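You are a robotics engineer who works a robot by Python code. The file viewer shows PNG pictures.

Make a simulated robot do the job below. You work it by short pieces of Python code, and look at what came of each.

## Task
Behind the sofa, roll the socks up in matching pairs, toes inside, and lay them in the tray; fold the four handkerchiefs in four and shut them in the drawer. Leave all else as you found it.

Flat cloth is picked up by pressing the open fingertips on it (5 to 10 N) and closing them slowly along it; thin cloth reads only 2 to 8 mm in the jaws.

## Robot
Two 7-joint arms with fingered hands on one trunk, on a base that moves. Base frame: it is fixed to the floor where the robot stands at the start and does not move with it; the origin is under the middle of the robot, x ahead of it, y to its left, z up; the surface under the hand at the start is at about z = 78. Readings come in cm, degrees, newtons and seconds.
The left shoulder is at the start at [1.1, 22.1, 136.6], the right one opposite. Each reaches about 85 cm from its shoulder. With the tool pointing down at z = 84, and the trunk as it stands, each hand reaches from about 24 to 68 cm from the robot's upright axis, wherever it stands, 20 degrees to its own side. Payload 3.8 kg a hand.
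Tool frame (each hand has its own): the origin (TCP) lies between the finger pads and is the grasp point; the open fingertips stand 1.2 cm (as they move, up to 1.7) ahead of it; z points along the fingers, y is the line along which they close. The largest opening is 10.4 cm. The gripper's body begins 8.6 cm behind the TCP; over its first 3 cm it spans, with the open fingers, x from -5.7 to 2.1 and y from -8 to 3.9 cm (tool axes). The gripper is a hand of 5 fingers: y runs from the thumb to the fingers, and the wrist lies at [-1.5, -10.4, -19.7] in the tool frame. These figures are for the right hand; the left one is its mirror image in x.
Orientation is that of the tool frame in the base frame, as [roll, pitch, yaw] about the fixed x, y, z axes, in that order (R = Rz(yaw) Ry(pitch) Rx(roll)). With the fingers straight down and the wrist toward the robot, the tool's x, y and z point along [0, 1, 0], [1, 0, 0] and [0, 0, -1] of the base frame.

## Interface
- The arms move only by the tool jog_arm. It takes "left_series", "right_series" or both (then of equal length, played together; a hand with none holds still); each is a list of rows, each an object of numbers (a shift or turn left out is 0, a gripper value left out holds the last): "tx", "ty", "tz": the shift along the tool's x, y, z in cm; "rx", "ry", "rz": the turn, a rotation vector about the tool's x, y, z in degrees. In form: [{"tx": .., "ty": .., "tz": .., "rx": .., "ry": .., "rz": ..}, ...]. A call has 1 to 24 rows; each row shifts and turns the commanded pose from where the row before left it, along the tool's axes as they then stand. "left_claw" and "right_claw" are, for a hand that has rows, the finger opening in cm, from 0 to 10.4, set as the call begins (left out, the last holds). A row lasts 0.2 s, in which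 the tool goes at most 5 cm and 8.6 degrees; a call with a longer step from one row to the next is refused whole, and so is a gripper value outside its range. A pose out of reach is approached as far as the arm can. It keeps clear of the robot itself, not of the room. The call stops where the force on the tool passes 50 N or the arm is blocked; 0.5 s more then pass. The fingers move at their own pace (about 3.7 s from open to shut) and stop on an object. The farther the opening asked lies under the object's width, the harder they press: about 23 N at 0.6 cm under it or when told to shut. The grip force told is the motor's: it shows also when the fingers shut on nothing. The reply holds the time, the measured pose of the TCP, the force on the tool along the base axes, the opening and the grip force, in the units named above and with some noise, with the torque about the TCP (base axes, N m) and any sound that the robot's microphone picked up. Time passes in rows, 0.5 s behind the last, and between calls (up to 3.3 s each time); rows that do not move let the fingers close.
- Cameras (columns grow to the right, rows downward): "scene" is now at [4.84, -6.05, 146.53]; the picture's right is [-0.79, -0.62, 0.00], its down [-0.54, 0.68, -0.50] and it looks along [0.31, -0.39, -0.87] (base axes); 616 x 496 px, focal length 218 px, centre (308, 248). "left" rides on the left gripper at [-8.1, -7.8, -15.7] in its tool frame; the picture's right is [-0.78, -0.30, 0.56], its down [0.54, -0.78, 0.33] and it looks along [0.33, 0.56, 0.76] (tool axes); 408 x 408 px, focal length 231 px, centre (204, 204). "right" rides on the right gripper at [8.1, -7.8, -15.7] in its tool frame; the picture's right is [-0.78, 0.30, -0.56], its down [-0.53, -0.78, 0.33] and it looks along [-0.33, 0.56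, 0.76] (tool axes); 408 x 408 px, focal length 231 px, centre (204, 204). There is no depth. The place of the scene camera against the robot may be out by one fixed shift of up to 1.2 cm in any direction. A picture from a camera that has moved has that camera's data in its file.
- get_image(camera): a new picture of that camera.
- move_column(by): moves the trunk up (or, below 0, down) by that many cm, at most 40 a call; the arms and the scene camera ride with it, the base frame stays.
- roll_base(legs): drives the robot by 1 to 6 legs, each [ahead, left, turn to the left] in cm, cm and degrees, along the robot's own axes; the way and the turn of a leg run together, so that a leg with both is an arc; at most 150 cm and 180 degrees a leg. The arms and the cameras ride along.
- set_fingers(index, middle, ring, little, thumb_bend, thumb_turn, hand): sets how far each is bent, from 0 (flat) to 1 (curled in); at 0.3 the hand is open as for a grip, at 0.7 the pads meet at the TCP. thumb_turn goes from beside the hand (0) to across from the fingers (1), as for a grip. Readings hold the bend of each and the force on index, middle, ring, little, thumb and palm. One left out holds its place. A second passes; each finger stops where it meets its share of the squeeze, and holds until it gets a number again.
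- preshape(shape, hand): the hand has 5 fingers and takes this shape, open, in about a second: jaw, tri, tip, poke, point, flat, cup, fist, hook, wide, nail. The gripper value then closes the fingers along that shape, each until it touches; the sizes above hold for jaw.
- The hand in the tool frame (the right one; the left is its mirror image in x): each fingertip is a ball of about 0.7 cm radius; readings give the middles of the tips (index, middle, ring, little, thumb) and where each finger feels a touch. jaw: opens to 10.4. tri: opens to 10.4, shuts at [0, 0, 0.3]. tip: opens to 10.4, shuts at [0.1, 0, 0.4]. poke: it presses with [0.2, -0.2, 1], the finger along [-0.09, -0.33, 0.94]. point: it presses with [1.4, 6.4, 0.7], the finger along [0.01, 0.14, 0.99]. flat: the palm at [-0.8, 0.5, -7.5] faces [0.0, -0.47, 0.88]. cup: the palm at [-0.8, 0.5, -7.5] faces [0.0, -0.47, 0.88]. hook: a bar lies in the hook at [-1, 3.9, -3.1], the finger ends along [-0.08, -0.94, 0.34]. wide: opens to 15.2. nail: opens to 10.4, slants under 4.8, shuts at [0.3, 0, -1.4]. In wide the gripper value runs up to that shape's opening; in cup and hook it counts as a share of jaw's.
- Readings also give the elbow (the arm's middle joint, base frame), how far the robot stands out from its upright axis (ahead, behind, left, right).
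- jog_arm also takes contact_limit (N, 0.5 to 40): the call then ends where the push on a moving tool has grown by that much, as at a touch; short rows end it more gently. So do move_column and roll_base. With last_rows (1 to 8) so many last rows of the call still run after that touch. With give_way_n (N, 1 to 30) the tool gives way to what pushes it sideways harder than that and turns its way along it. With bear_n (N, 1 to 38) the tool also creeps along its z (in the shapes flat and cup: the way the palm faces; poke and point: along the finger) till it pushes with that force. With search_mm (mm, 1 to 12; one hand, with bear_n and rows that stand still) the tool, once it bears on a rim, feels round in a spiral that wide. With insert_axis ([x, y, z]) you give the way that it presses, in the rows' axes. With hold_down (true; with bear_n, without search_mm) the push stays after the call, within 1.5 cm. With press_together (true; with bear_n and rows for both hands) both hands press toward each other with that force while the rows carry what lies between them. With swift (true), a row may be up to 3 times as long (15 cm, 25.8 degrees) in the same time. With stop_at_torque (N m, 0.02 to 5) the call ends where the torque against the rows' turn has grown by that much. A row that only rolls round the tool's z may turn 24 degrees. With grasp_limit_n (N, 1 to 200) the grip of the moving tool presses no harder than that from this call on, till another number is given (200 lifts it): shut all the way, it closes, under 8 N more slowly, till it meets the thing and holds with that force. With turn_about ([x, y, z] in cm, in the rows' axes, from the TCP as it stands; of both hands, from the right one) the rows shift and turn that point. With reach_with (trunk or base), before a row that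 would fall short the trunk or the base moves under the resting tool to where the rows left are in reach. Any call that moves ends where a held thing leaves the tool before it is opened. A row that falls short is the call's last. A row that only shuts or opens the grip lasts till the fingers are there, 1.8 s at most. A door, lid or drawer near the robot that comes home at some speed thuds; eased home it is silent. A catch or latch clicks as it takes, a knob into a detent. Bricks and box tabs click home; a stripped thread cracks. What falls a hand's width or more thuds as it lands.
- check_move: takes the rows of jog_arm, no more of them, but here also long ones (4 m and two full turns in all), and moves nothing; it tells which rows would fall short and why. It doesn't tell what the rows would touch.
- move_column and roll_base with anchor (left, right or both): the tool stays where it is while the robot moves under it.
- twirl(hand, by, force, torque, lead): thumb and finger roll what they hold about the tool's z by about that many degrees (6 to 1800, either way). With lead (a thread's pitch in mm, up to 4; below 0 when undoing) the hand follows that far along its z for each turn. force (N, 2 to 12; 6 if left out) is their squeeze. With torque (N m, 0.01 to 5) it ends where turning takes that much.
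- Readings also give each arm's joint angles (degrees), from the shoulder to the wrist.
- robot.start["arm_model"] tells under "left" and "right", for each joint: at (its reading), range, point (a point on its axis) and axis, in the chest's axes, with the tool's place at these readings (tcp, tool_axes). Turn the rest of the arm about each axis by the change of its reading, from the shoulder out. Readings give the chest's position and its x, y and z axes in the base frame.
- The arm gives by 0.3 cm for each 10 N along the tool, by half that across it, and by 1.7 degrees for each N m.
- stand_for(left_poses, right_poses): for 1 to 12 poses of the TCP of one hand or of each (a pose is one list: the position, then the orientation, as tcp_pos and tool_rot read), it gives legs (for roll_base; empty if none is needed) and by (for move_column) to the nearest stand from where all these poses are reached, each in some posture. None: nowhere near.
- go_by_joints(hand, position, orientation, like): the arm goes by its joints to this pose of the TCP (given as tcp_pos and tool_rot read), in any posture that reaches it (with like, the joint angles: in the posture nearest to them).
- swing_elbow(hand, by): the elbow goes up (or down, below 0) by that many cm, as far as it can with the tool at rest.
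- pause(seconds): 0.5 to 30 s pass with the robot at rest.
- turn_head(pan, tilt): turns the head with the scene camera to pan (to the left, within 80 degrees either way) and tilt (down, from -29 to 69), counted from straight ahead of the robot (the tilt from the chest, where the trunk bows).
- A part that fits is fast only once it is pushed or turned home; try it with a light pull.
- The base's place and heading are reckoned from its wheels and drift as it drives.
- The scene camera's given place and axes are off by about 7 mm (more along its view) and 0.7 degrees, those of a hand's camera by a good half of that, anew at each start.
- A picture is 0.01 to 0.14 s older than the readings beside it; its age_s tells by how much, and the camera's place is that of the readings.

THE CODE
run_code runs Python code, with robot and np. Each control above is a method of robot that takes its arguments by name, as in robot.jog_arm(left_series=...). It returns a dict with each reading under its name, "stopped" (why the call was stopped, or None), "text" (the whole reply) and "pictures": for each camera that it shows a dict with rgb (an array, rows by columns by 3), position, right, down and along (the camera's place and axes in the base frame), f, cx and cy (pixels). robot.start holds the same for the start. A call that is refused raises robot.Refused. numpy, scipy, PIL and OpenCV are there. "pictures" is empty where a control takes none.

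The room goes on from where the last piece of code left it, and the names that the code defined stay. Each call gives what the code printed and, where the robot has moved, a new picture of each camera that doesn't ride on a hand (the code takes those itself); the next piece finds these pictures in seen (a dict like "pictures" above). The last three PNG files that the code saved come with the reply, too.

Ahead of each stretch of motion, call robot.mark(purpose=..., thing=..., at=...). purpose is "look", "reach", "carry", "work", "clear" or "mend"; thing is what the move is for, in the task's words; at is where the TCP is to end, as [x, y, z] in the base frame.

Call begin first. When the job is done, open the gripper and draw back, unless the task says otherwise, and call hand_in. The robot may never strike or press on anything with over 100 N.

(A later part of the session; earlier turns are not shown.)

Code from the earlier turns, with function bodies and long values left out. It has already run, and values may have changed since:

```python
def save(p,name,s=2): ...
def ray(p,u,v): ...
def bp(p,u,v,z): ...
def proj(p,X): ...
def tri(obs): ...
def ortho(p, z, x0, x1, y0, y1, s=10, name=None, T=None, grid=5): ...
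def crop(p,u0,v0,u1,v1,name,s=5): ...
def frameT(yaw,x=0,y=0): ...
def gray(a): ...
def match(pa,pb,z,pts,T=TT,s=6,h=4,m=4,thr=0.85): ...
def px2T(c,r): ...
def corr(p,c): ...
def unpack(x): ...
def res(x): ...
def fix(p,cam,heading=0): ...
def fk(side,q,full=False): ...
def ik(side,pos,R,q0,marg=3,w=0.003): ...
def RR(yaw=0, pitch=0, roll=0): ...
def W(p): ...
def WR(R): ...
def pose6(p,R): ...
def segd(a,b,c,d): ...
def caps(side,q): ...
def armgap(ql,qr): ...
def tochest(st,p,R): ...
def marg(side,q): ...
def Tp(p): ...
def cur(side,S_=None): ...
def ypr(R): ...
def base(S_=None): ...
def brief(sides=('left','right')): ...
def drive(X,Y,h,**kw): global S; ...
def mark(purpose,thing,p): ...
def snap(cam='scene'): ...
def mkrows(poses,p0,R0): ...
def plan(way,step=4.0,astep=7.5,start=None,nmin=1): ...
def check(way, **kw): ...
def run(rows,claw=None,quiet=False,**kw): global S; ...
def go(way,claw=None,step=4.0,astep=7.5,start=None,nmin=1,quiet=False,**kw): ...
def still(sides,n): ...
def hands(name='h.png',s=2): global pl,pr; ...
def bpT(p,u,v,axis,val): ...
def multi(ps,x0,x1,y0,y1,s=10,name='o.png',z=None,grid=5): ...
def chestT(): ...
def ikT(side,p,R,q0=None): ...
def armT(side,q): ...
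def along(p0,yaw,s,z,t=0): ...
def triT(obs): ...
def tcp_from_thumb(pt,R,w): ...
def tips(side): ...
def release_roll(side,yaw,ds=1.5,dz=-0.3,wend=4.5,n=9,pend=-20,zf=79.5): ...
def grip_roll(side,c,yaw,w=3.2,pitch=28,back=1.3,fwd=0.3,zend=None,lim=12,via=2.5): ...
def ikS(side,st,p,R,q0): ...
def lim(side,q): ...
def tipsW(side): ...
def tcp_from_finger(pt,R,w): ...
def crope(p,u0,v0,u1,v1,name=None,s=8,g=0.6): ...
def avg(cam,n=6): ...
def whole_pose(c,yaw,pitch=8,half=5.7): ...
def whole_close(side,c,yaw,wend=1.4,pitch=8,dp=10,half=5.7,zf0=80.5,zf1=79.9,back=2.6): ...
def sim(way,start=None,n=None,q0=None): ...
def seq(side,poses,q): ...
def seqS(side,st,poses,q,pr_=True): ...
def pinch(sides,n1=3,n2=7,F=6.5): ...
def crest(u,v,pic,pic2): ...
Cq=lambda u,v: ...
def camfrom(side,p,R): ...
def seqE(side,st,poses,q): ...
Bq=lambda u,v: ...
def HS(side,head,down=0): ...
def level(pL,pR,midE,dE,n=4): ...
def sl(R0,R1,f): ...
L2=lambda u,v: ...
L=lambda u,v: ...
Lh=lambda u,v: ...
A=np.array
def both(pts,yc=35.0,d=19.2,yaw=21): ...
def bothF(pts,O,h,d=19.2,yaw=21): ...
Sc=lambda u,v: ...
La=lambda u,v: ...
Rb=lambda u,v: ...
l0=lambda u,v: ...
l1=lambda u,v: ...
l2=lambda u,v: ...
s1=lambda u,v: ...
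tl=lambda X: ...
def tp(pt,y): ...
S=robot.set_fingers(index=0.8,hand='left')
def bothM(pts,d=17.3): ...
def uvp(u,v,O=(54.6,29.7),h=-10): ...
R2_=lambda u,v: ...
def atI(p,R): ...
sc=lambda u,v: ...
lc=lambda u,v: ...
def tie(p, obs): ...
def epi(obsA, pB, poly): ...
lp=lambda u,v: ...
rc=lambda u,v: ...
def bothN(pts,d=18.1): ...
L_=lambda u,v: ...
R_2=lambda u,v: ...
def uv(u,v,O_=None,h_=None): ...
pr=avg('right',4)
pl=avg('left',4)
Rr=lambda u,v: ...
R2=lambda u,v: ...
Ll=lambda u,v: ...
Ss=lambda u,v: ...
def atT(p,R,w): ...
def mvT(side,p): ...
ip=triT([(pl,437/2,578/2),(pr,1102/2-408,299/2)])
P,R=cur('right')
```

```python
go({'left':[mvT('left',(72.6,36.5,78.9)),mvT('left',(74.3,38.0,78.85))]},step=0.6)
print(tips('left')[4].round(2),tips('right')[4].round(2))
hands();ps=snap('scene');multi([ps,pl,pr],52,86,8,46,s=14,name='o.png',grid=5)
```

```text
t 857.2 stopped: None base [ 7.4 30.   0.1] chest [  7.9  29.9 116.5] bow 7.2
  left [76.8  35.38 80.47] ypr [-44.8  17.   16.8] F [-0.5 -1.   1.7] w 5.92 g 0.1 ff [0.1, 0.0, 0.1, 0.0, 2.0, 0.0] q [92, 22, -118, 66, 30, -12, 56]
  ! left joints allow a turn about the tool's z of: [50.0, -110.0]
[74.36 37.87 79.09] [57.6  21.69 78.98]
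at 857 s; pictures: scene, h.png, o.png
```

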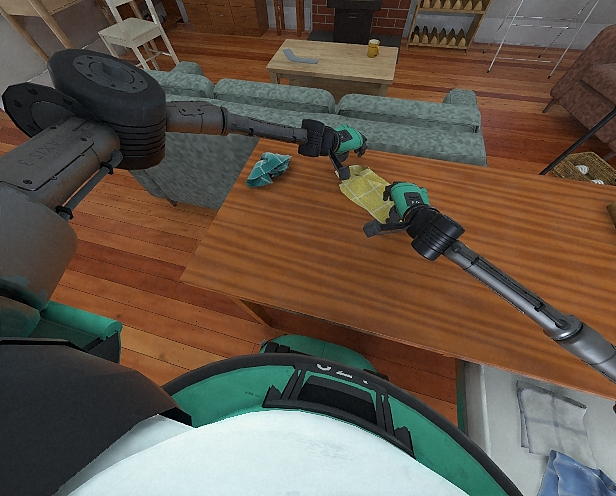

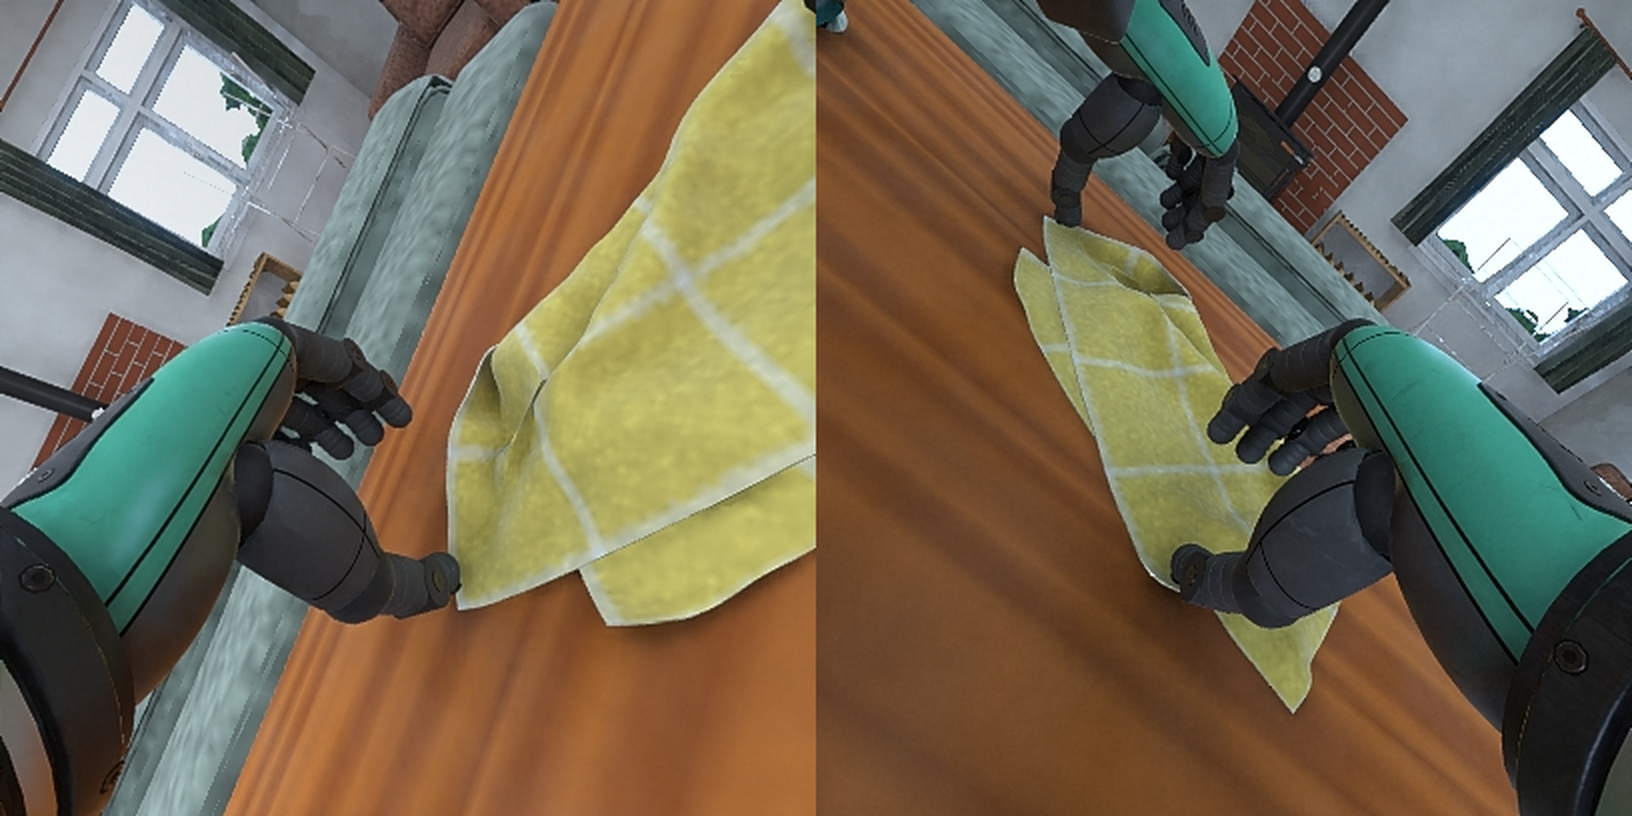

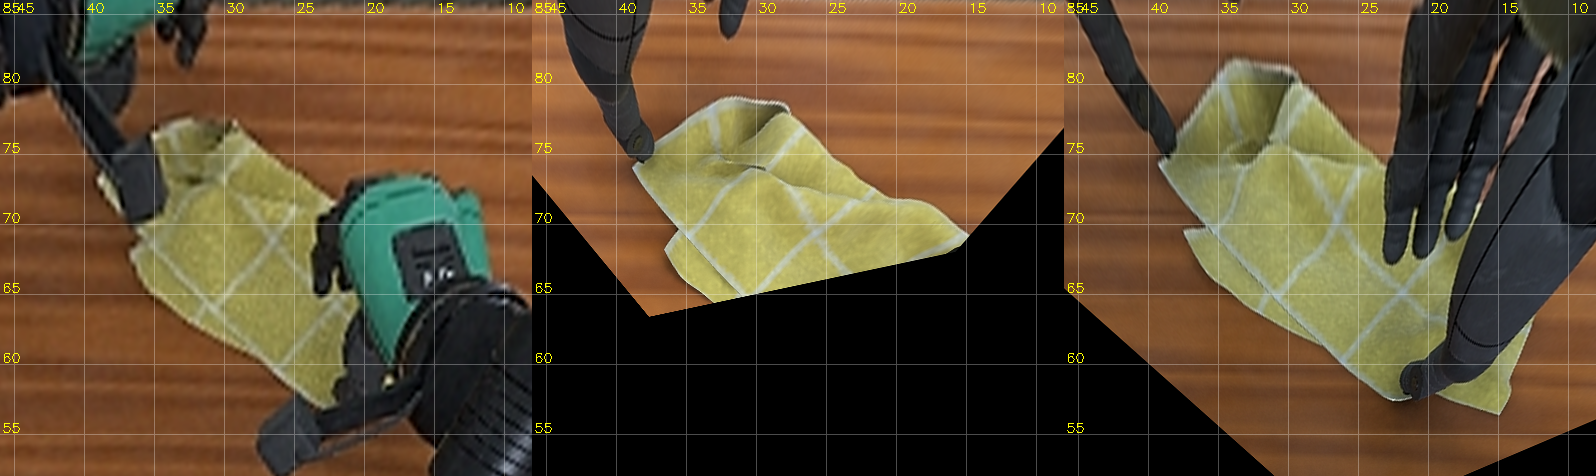

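```python
wl={'left':[mvT('left',(74.1,37.6,79.7)),mvT('left',(73.6,37.1,79.6)),mvT('left',(73.6,37.1,78.85))]}
go(wl,step=0.6,quiet=True);brief(['left']);print(tips('left')[4].round(2))
PL,RL=cur('left');PR,R_=cur('right')
w={'left':[(PL+A([-2.4,-0.4,-0.25]),RL),(PL+A([-4.4,-1.0,-0.25]),RL)],'right':[(PR+A([-0.75,-2.0,-0.12]),R_),(PR+A([-1.2,-3.9,-0.12]),R_)]}
tl=tips('left')[4];tr=tips('right')[4]
print([np.linalg.norm((tl+a[0]-PL)-(tr+b[0]-PR)).round(2) for a,b in zip(w['left'],w['right'])],np.linalg.norm(tl-tr))
Q=sim(w,n=1);hands()
```

```text
t 858.5 stopped: None base [ 7.4 30.   0.1] chest [  7.8  29.9 116.5] bow 7.2
  left [75.94 34.66 80.38] ypr [-44.8  17.   16.9] F [-1.5 -0.3  6.1] w 5.89 g 0.0 ff [0.0, 0.1, 0.0, 0.0, 6.2, 0.1] q [90, 23, -116, 68, 28, -15, 57]
  ! left joints allow a turn about the tool's z of: [60.0, -110.0]
[73.67 37.46 79.11]
[np.float64(22.61), np.float64(22.72)] 22.55473594010006
 0 l [74. 34. 80.] e0.0 34j3 [  89   26 -113   75   23  -19   58] r [60. 20. 80.] e0.0 30j4 [ 33  45 -57 114  -5 -52  63] gap 9.1
 1 l [72. 34. 80.] e0.0 36j3 [  88   29 -111   81   19  -24   60] r [59. 18. 80.] e0.0 28j4 [ 32  49 -56 116  -4 -49  64] gap 9.3
 1 l [72. 34. 80.] e0.0 36j3 [  88   29 -111   81   19  -24   60] r [59. 18. 80.] e0.0 28j4 [ 32  49 -56 116  -4 -49  64] gap 9.3
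at 858 s; pictures: scene, h.png
```

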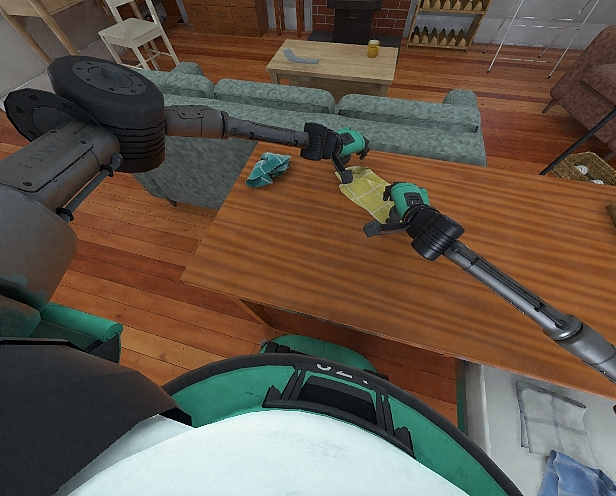

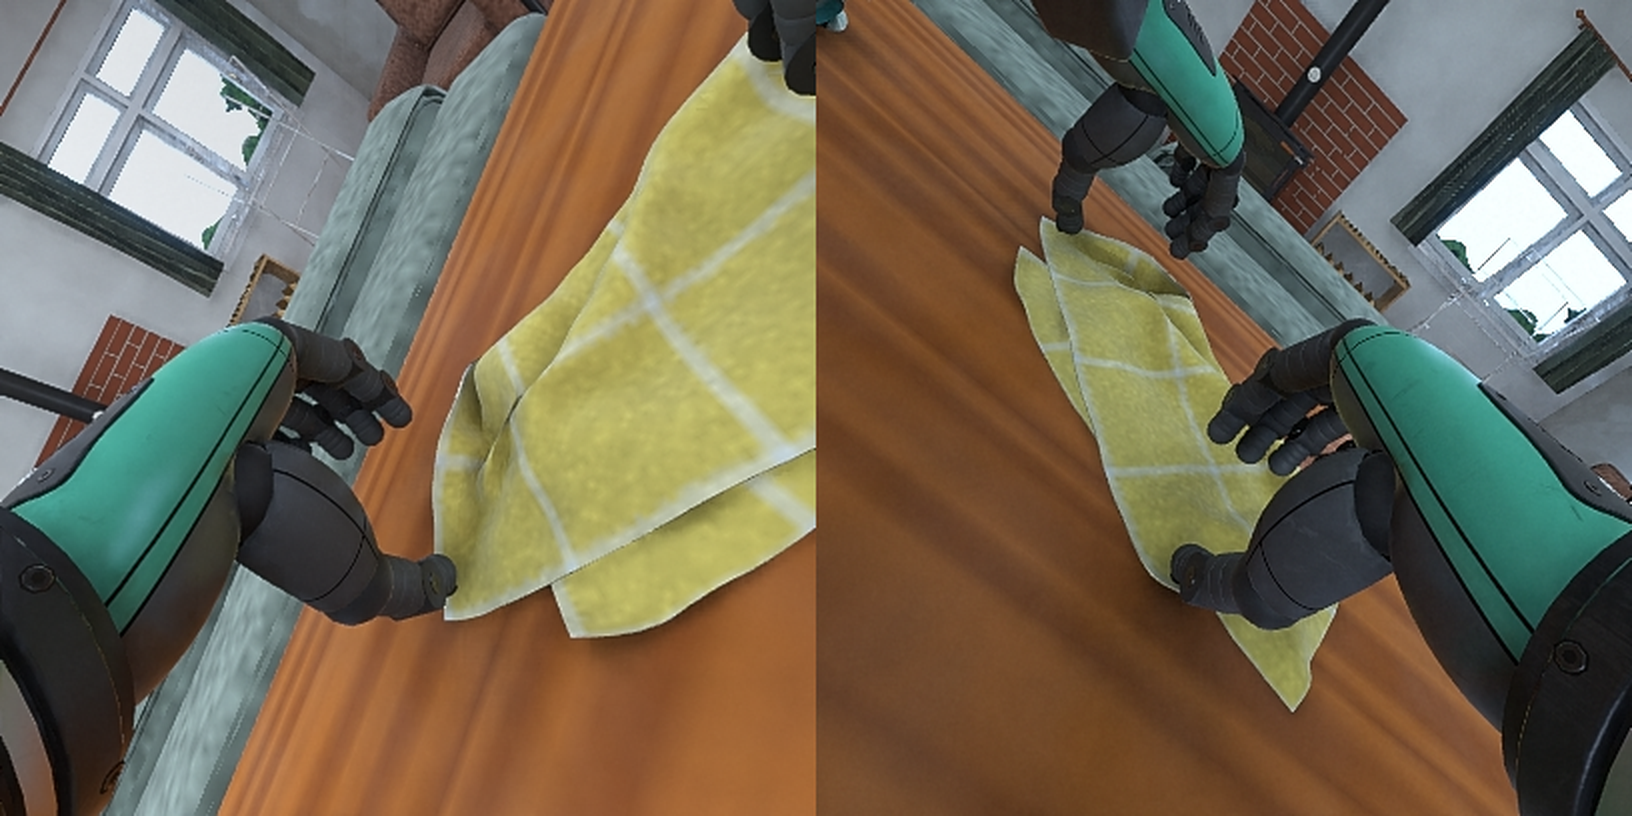

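```python
w={'left':[(PL+A([-2.4,-0.6,0.06]),RL),(PL+A([-4.4,-1.3,0.08]),RL)],'right':[(PR+A([-0.75,-2.0,0]),R_),(PR+A([-1.2,-3.9,0]),R_)]}
go(w,step=0.6)
print(tips('left')[4].round(2),tips('right')[4].round(2))
hands();ps=snap('scene');multi([ps,pl,pr],52,86,8,46,s=14,name='o.png',grid=5)
```

```text
t 860.6 stopped: None base [ 7.4 30.   0.1] chest [  7.9  29.9 116.6] bow 7.2
  left [71.75 33.47 80.49] ypr [-45.1  16.9  17.3] F [ 1.5 -0.1  4.3] w 5.98 g 0.0 ff [0.0, 0.0, 0.0, 0.0, 4.6, 0.1] q [88, 28, -112, 81, 19, -24, 60]
  right [59.03 18.41 80.48] ypr [12.5 22.8  0.1] F [1.  0.9 3.2] w 4.52 g 0.0 ff [0.0, 0.0, 0.0, 0.0, 0.0, 0.0] q [32, 49, -56, 116, -4, -50, 63]
  ! left joints allow a turn about the tool's z of: [30.0, -140.0]
  ! right joints allow a turn about the tool's z of: [130.0, -50.0]
[69.14 36.07 79.09] [56.4  17.75 78.97]
at 861 s; pictures: scene, h.png, o.png
```

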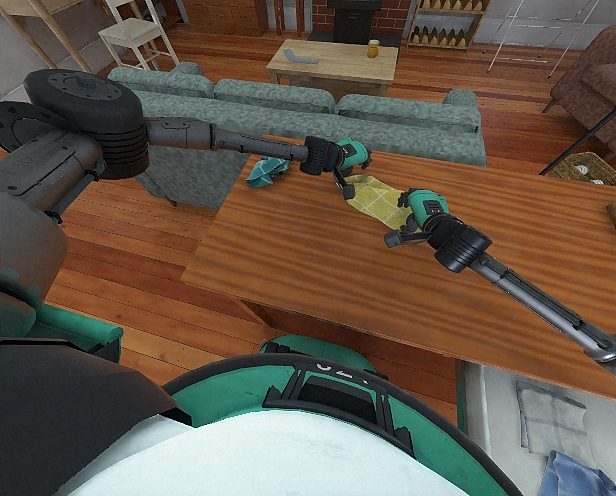

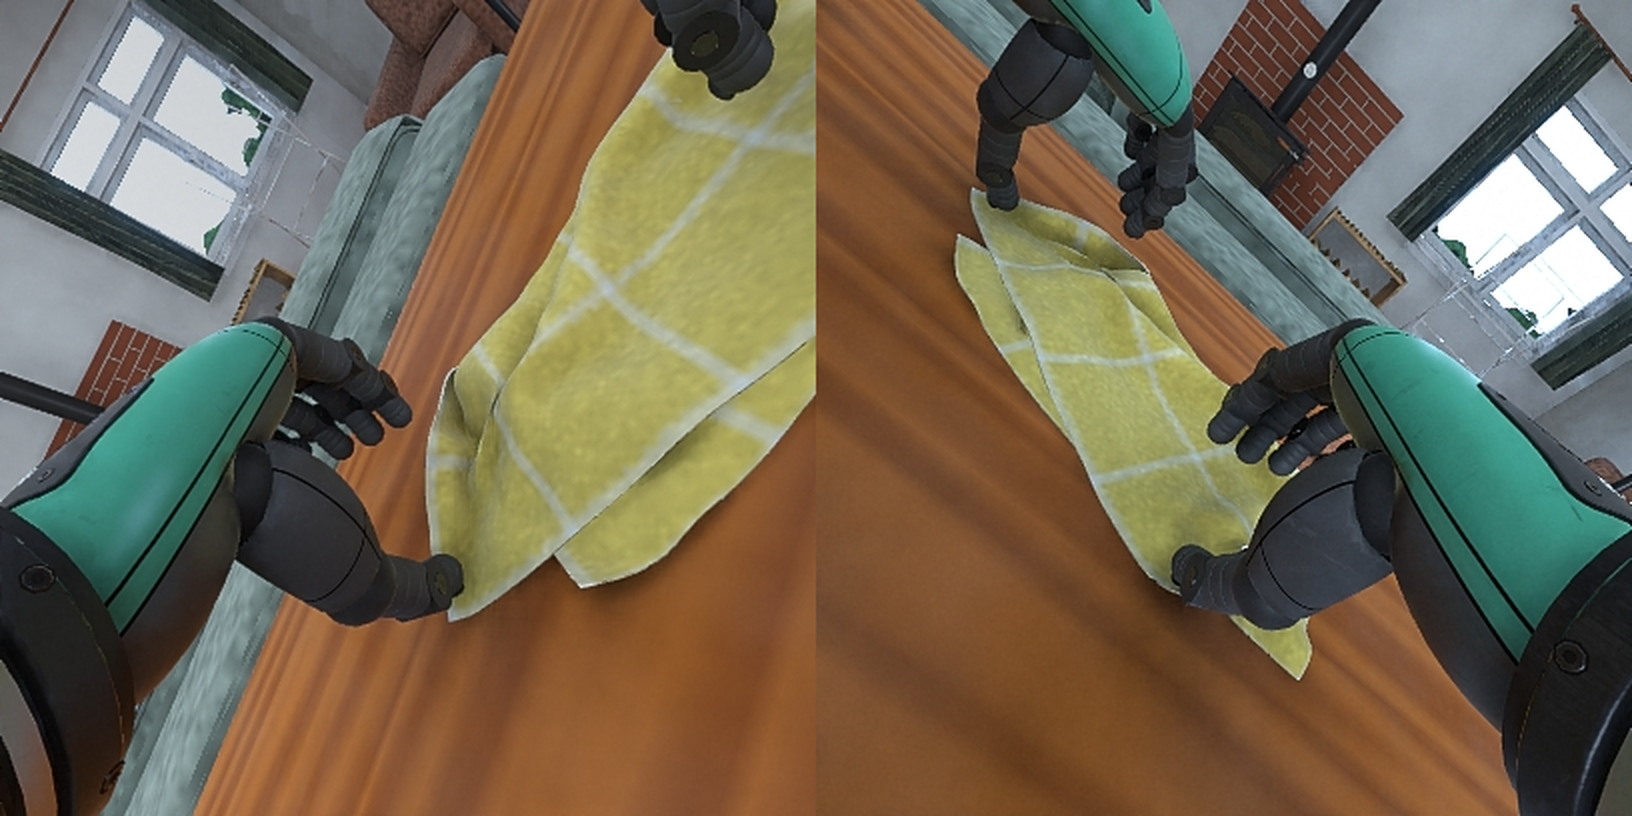

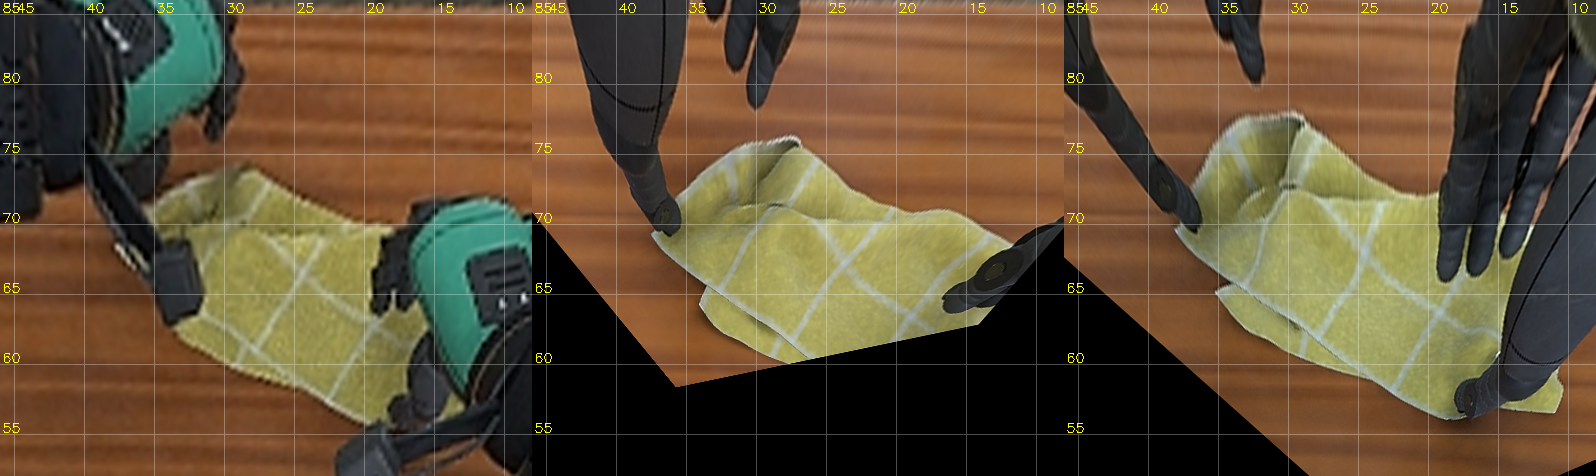

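```python
print('U',triT([(pl,582/2,587/2),(pr,958/2-408,235/2)]))
print('cross',triT([(pl,555/2,555/2),(pr,990/2-408,248/2)]))
print('hem6',triT([(pl,578/2,530/2),(pr,1000/2-408,268/2)]))
print('low6',triT([(pl,770/2,445/2),(pr,1002/2-408,350/2)]))
print('G',triT([(pl,450/2,620/2),(pr,973/2-408,189/2)]))
print('hem pt',bpT(pl,665/2,557/2,2,78.5),bpT(pl,640/2,572/2,2,78.9))
print('D',bpT(pr,1299/2-408,679/2,2,78.2))
```

```text
U (array([63.06, 33.95, 79.36]), np.float64(1.6))
cross (array([64.92, 33.5 , 78.64]), np.float64(0.0))
hem6 (array([64.71, 32.56, 78.28]), np.float64(0.2))
low6 (array([60.62, 29.07, 77.92]), np.float64(0.1))
G (array([68.21, 37.18, 78.71]), np.float64(1.1))
hem pt [61.85543953 32.41698135 78.5       ] [62.08774791 32.98243311 78.9       ]
D [56.35110126 11.2274712  78.2       ]
at 861 s; pictures: none, as the robot has not moved
```

```python
PL,RL=cur('left');PR,R_=cur('right')
wl={'left':[mvT('left',(69.0,36.0,80.6)),mvT('left',(66,34.6,81.6)),mvT('left',(63.1,33.1,81.0)),mvT('left',(63.1,33.1,78.85))]}
Q=sim(wl,n=1)
```

```text
0 l [70. 33. 83.] e0.0 35j3 [  91   30 -112   87   21  -28   60] gap 7.5
 1 l [66. 31. 83.] e0.0 37j3 [  90   32 -110   95   16  -35   63] gap 3.6
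 2 l [66. 31. 80.] e0.0 37j3 [  86   31 -110   94   12  -35   65] gap 3.1
 2 l [66. 31. 80.] e0.0 37j3 [  86   31 -110   94   12  -35   65] gap 3.1
at 861 s; pictures: none, as the robot has not moved
```

```python
go(wl,step=1.2,quiet=True);brief(['left']);print(tips('left')[4].round(2))
if 2<S['left_finger forces'][4]<12:
    PR,R_=cur('right')
    go({'right':[(PR+A([-1.2,-3.0,0]),R_)]},step=0.6)
    print(tips('left')[4].round(2),tips('right')[4].round(2))
hands();ps=snap('scene');multi([ps,pl,pr],48,82,4,42,s=14,name='o.png',grid=5)
```

```text
t 862.9 stopped: None base [ 7.4 30.   0.1] chest [  7.8  29.9 116.6] bow 7.1
  left [65.46 30.38 80.34] ypr [-44.9  16.9  17.2] F [-2.6  0.   8.7] w 5.92 g 0.2 ff [0.1, 0.0, 0.1, 0.0, 8.7, 0.0] q [86, 31, -109, 94, 12, -35, 65]
  ! left joints allow a turn about the tool's z of: [40.0, -170.0]
[63.26 33.04 79.05]
t 864.4 stopped: None base [ 7.4 30.   0.1] chest [  7.8  29.9 116.6] bow 7.2
  right [57.77 15.4  80.44] ypr [12.5 22.9 -0. ] F [0.5 0.6 2.8] w 4.52 g 0.1 ff [0.0, 0.0, 0.1, 0.0, 0.0, 0.1] q [28, 55, -54, 119, -4, -46, 65]
  ! right joints allow a turn about the tool's z of: [130.0, -40.0]
[63.15 33.07 79.01] [55.08 14.83 78.95]
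at 864 s; pictures: scene, h.png, o.png
```

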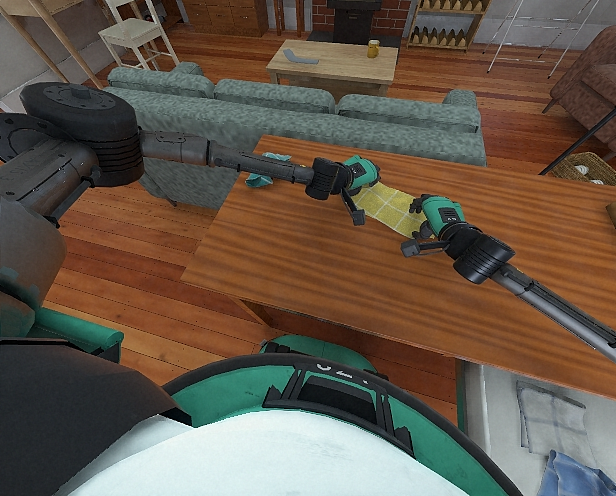

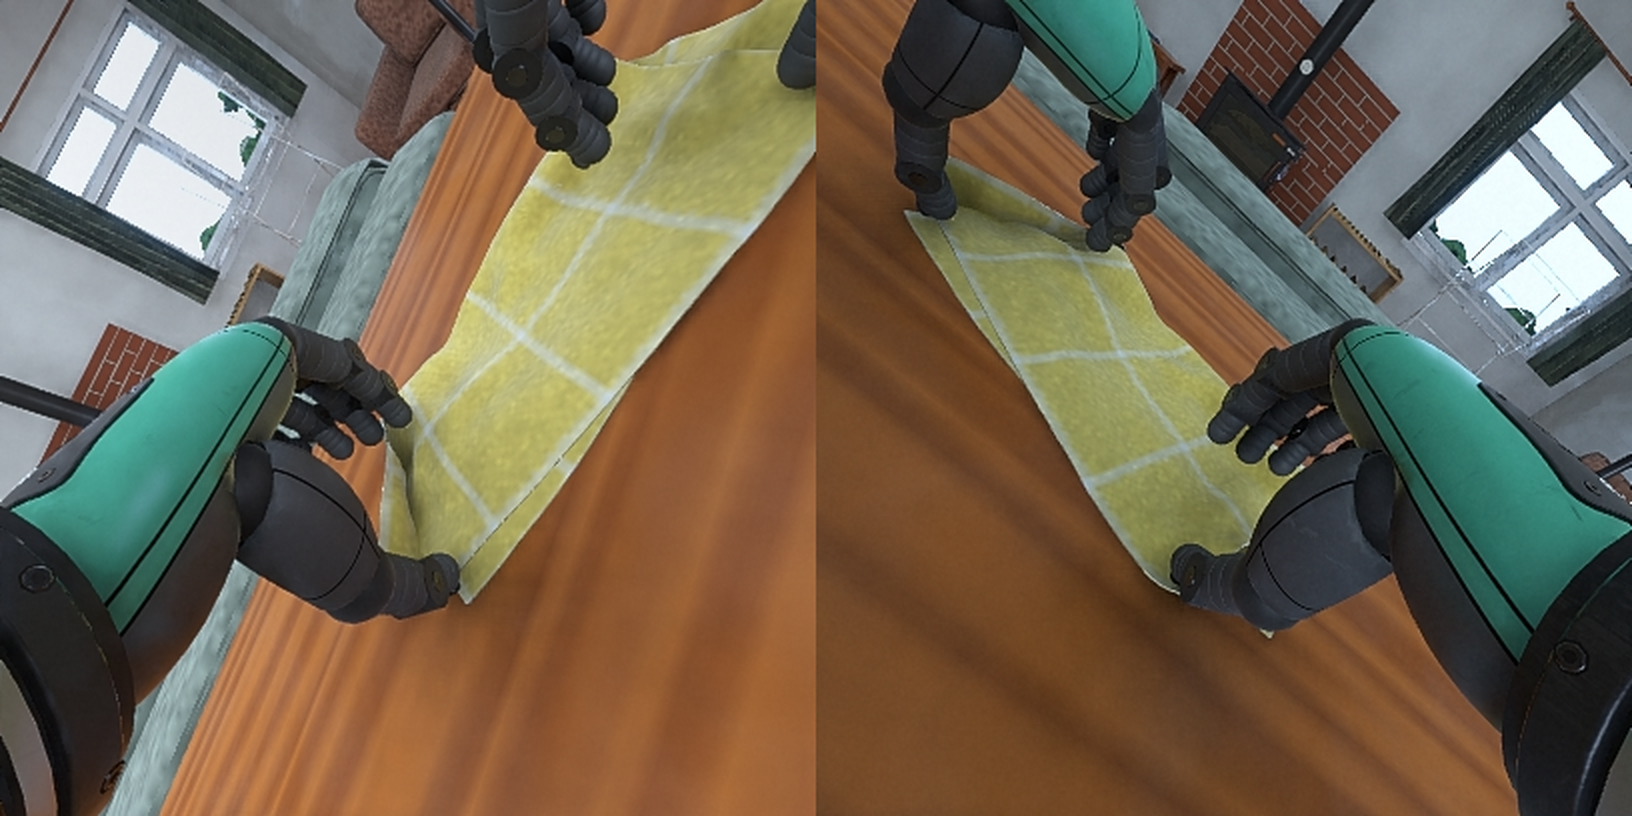

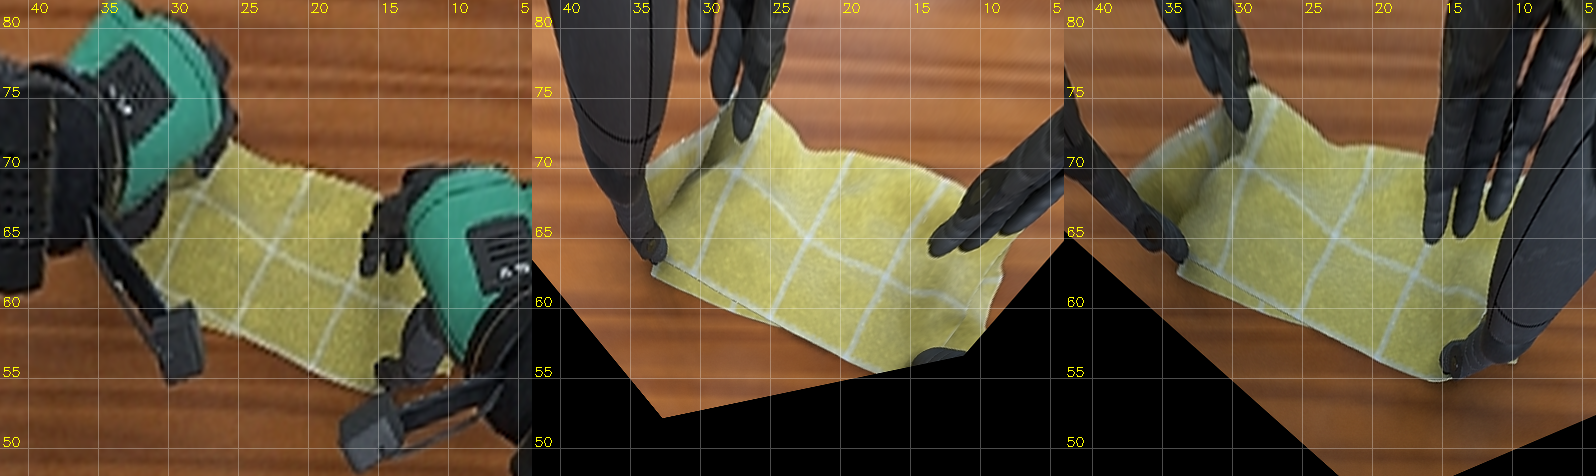

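```python
PR,R_=cur('right')
go({'right':[(PR+A([-0.05,-2.9,0]),R_)]},step=0.6)
print(tips('left')[4].round(2),tips('right')[4].round(2),S['left_force'])
hands();ps=snap('scene');multi([ps,pl,pr],48,82,4,42,s=14,name='o.png',grid=5)
```

```text
t 865.9 stopped: None base [ 7.4 30.   0.1] chest [  7.8  29.9 116.6] bow 7.2
  right [57.67 12.51 80.42] ypr [12.5 22.9 -0. ] F [0.4 1.  3. ] w 4.36 g 0.0 ff [0.0, 0.1, 0.0, 0.0, 0.0, 0.0] q [27, 60, -52, 120, -2, -42, 66]
  ! right joints allow a turn about the tool's z of: [130.0, -40.0]
[63.15 33.03 79.02] [55.03 11.97 78.9 ] [-0.1, 0.4, 9.6]
at 866 s; pictures: scene, h.png, o.png
```

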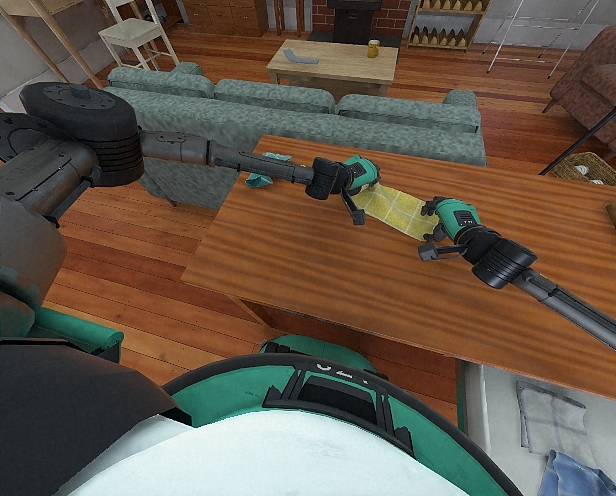

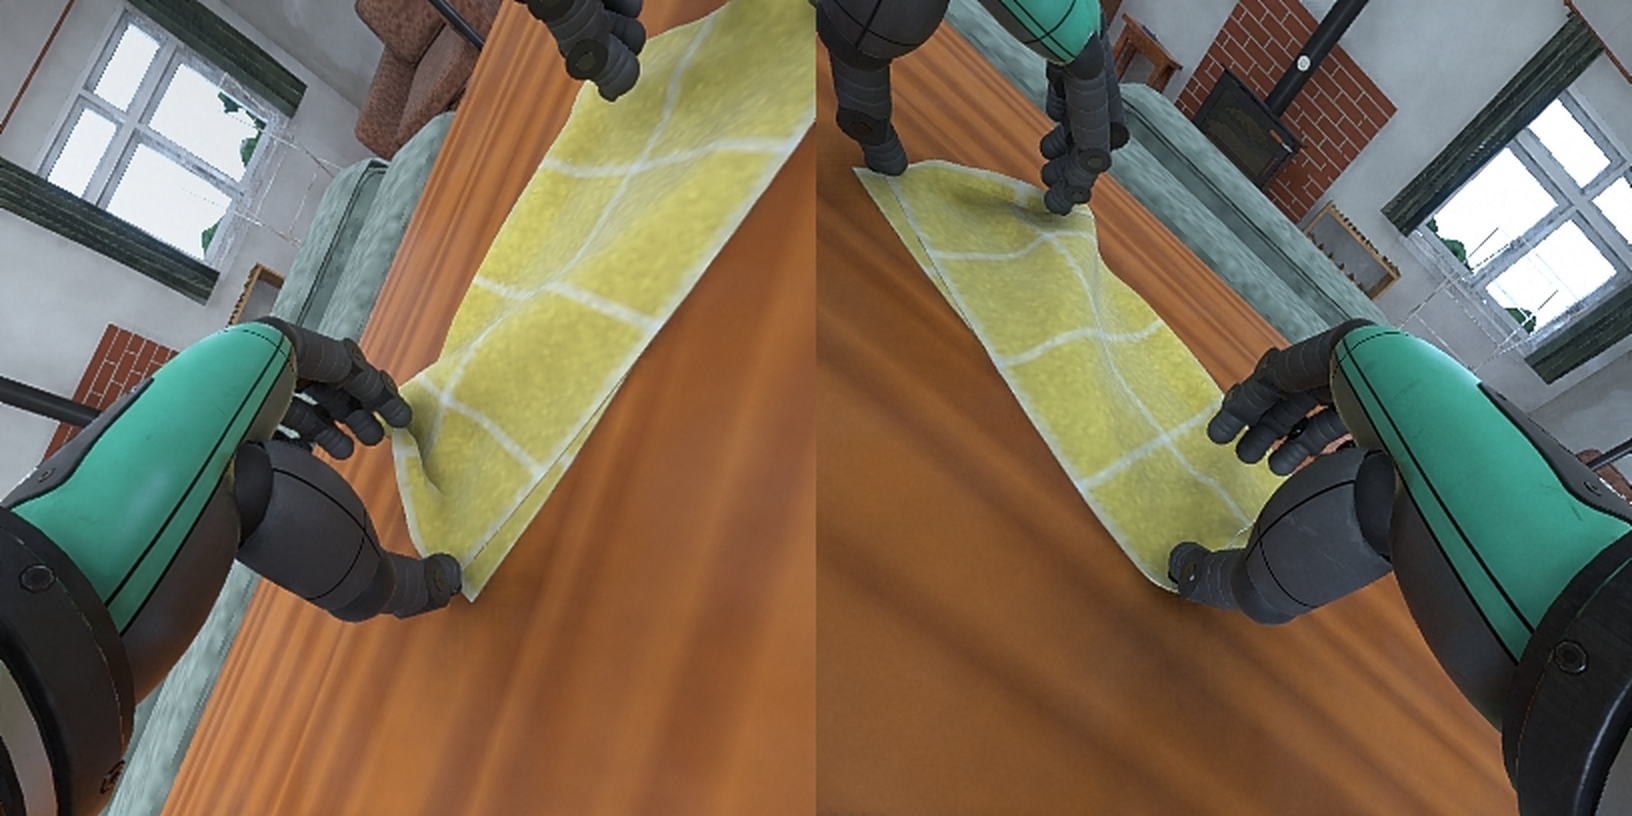

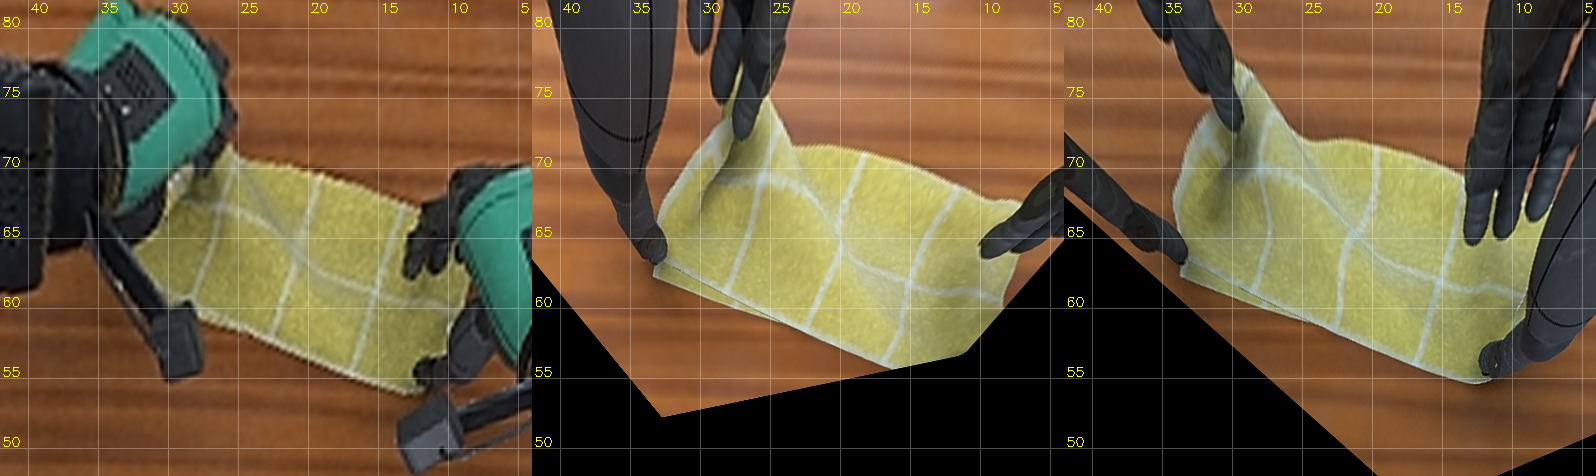

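```python
PL,RL=cur('left');PR,R_=cur('right')
way={'left':[(PL+A([-0.3,0.4,2.2]),RL),(A([63,31,86.5]),RR(-58,8,8)),(A([61,29,88]),RR(-75,2,0))],'right':[(PR+A([0,0,2.2]),R_),(A([54,6,87]),RR(32,20)),(A([49,-1,89]),RR(55,14))]}
Q=sim(way,n=3)
mark('clear','yellow handkerchief',way['right'][-1][0])
go(way,claw={'left':5.6},step=3,astep=7)
hands();ps=avg('scene',3);multi([ps,pl,pr],48,80,2,40,s=14,name='o.png',grid=5);crop(ps,340,160,460,260,'s.png',10)
```

```text
0 l [65. 31. 83.] e0.0 35j3 [  92   33 -112   98   21  -34   60] r [58. 12. 83.] e0.0 21j4 [ 30  64 -51 123   5 -42  63] gap 10.1
 3 l [63. 31. 87.] e0.0 23j3 [ 110   31 -124   95   85  -18    8] r [53.  5. 87.] e0.0 21j4 [ 37  90 -55 123  71 -13   5] gap 21.4
 6 l [61. 29. 88.] e0.0 41j3 [  99   30 -106   84  114  -39  -33] r [49. -1. 89.] e0.0 26j5 [ 49  97 -63 115 138 -35 -71] gap 25.4
 6 l [61. 29. 88.] e0.0 41j3 [  99   30 -106   84  114  -39  -33] r [49. -1. 89.] e0.0 26j5 [ 49  97 -63 115 138 -35 -71] gap 25.4
t 867.8 stopped: stopped in row 3 (left hand): the held thing left the tool; the commanded pose is now the measured one base [ 7.4 30.   0.1] chest [  7.9  29.9 116.6] bow 7.2
  left [64.15 30.92 84.41] ypr [-51.5  12.5  12.9] F [-0.1 -0.5 -0.1] w 5.4 g 0.0 ff [0.0, 0.0, 0.0, 0.0, 0.0, 0.0] q [59, 35, -68, 98, 40, -45, 10]
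  right [56.31  9.81 85.17] ypr [22.2 21.4 -0.3] F [0.2 0.2 0.3] w 4.41 g 0.0 ff [0.1, 0.0, 0.0, 0.0, 0.0, 0.1] q [32, 74, -52, 125, 17, -31, 56]
  ! left joints allow a turn about the tool's z of: [170.0, -150.0]
  ! right joints allow a turn about the tool's z of: [130.0, -10.0]
  ! stopped in row 3 (left hand): the held thing left the tool; the commanded pose is now the measured one
at 868 s; pictures: scene, h.png, o.png, s.png
```

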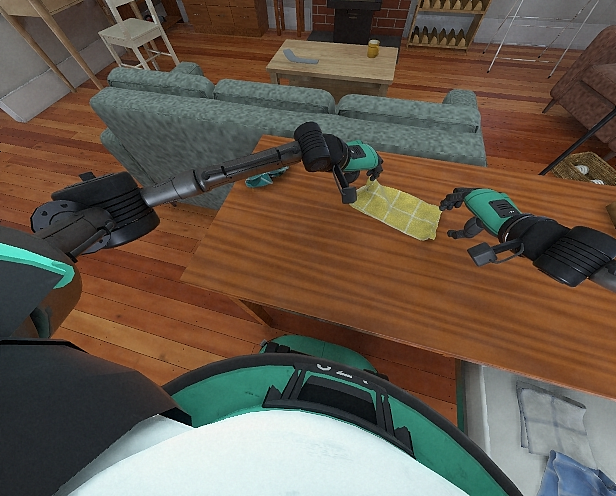

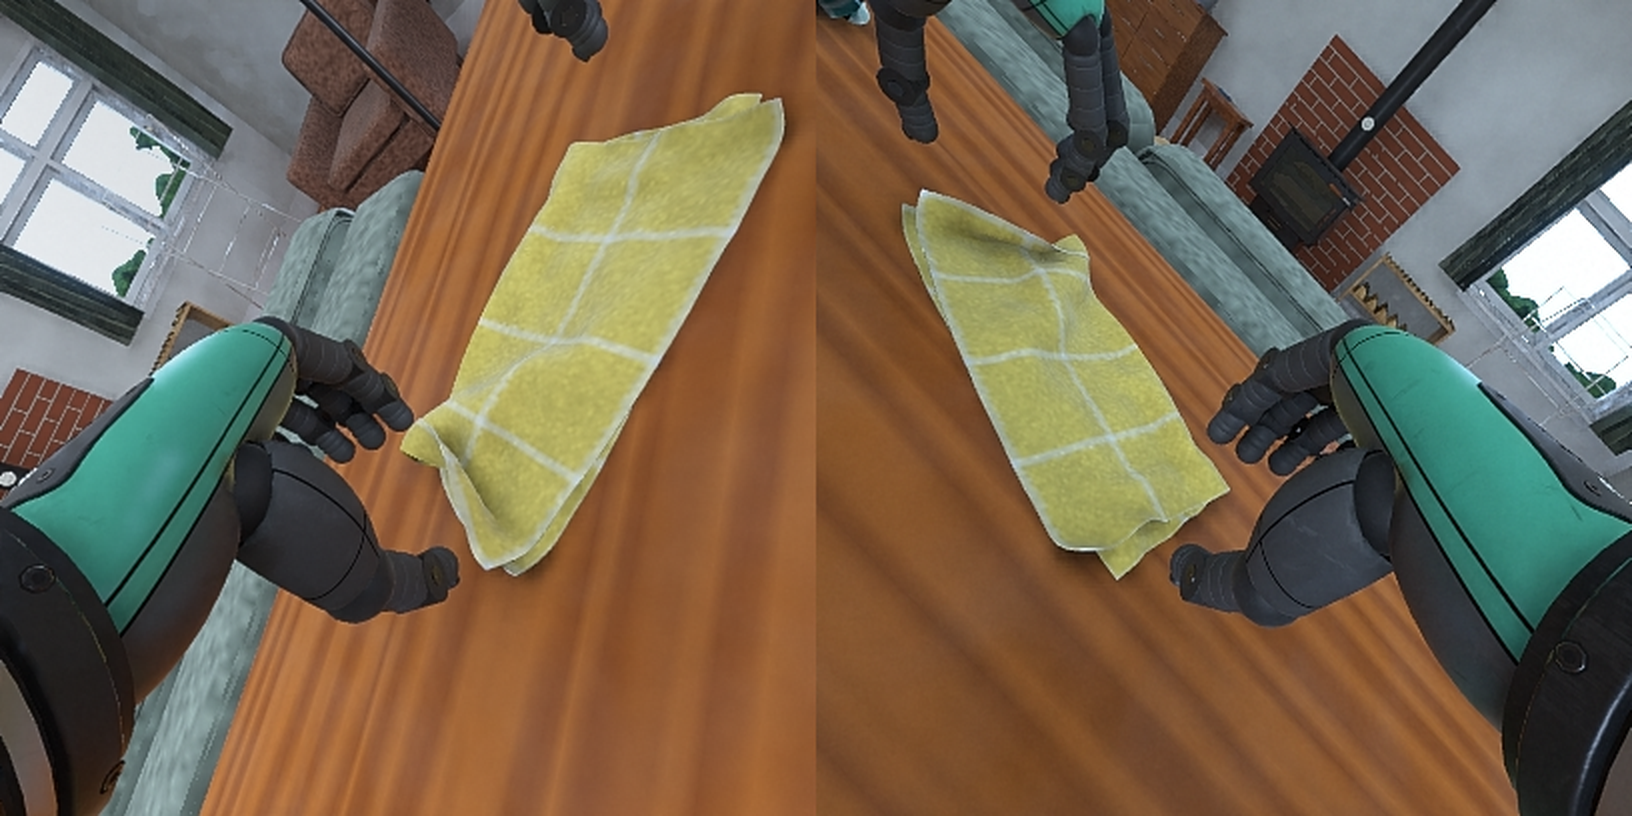

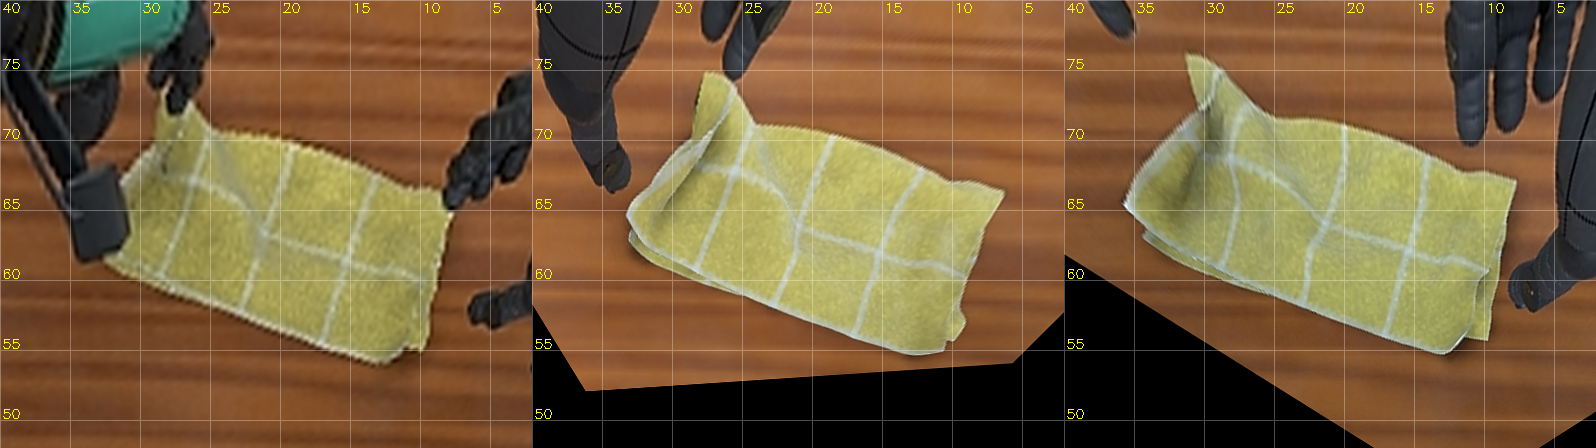

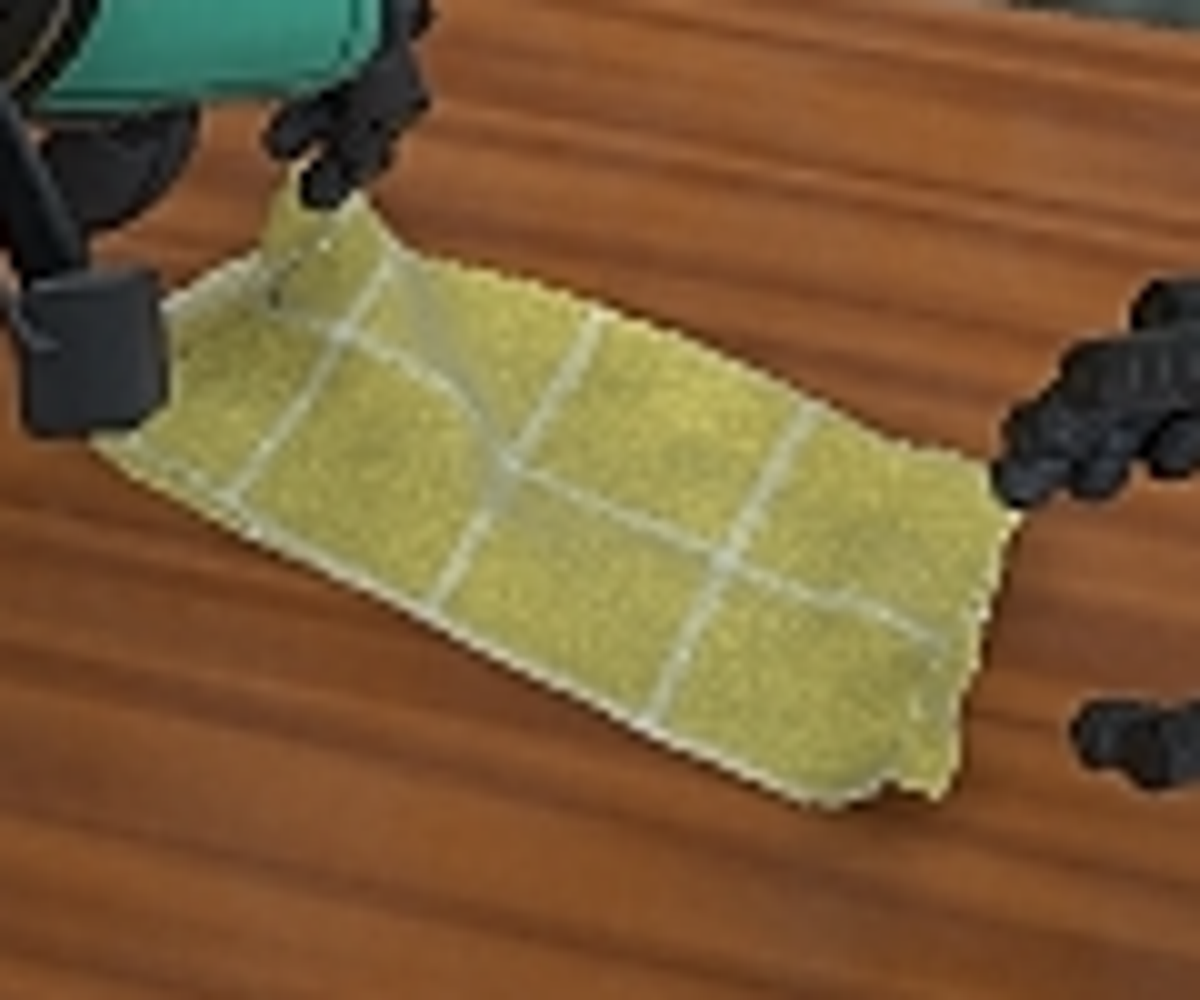

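```python
pl=avg('left',5);pr=avg('right',5)
crop(pl,190,180,290,295,'l.png',10)
crop(pr,35,85,155,175,'r.png',10)
```

```text
at 868 s; pictures: l.png, r.png
```

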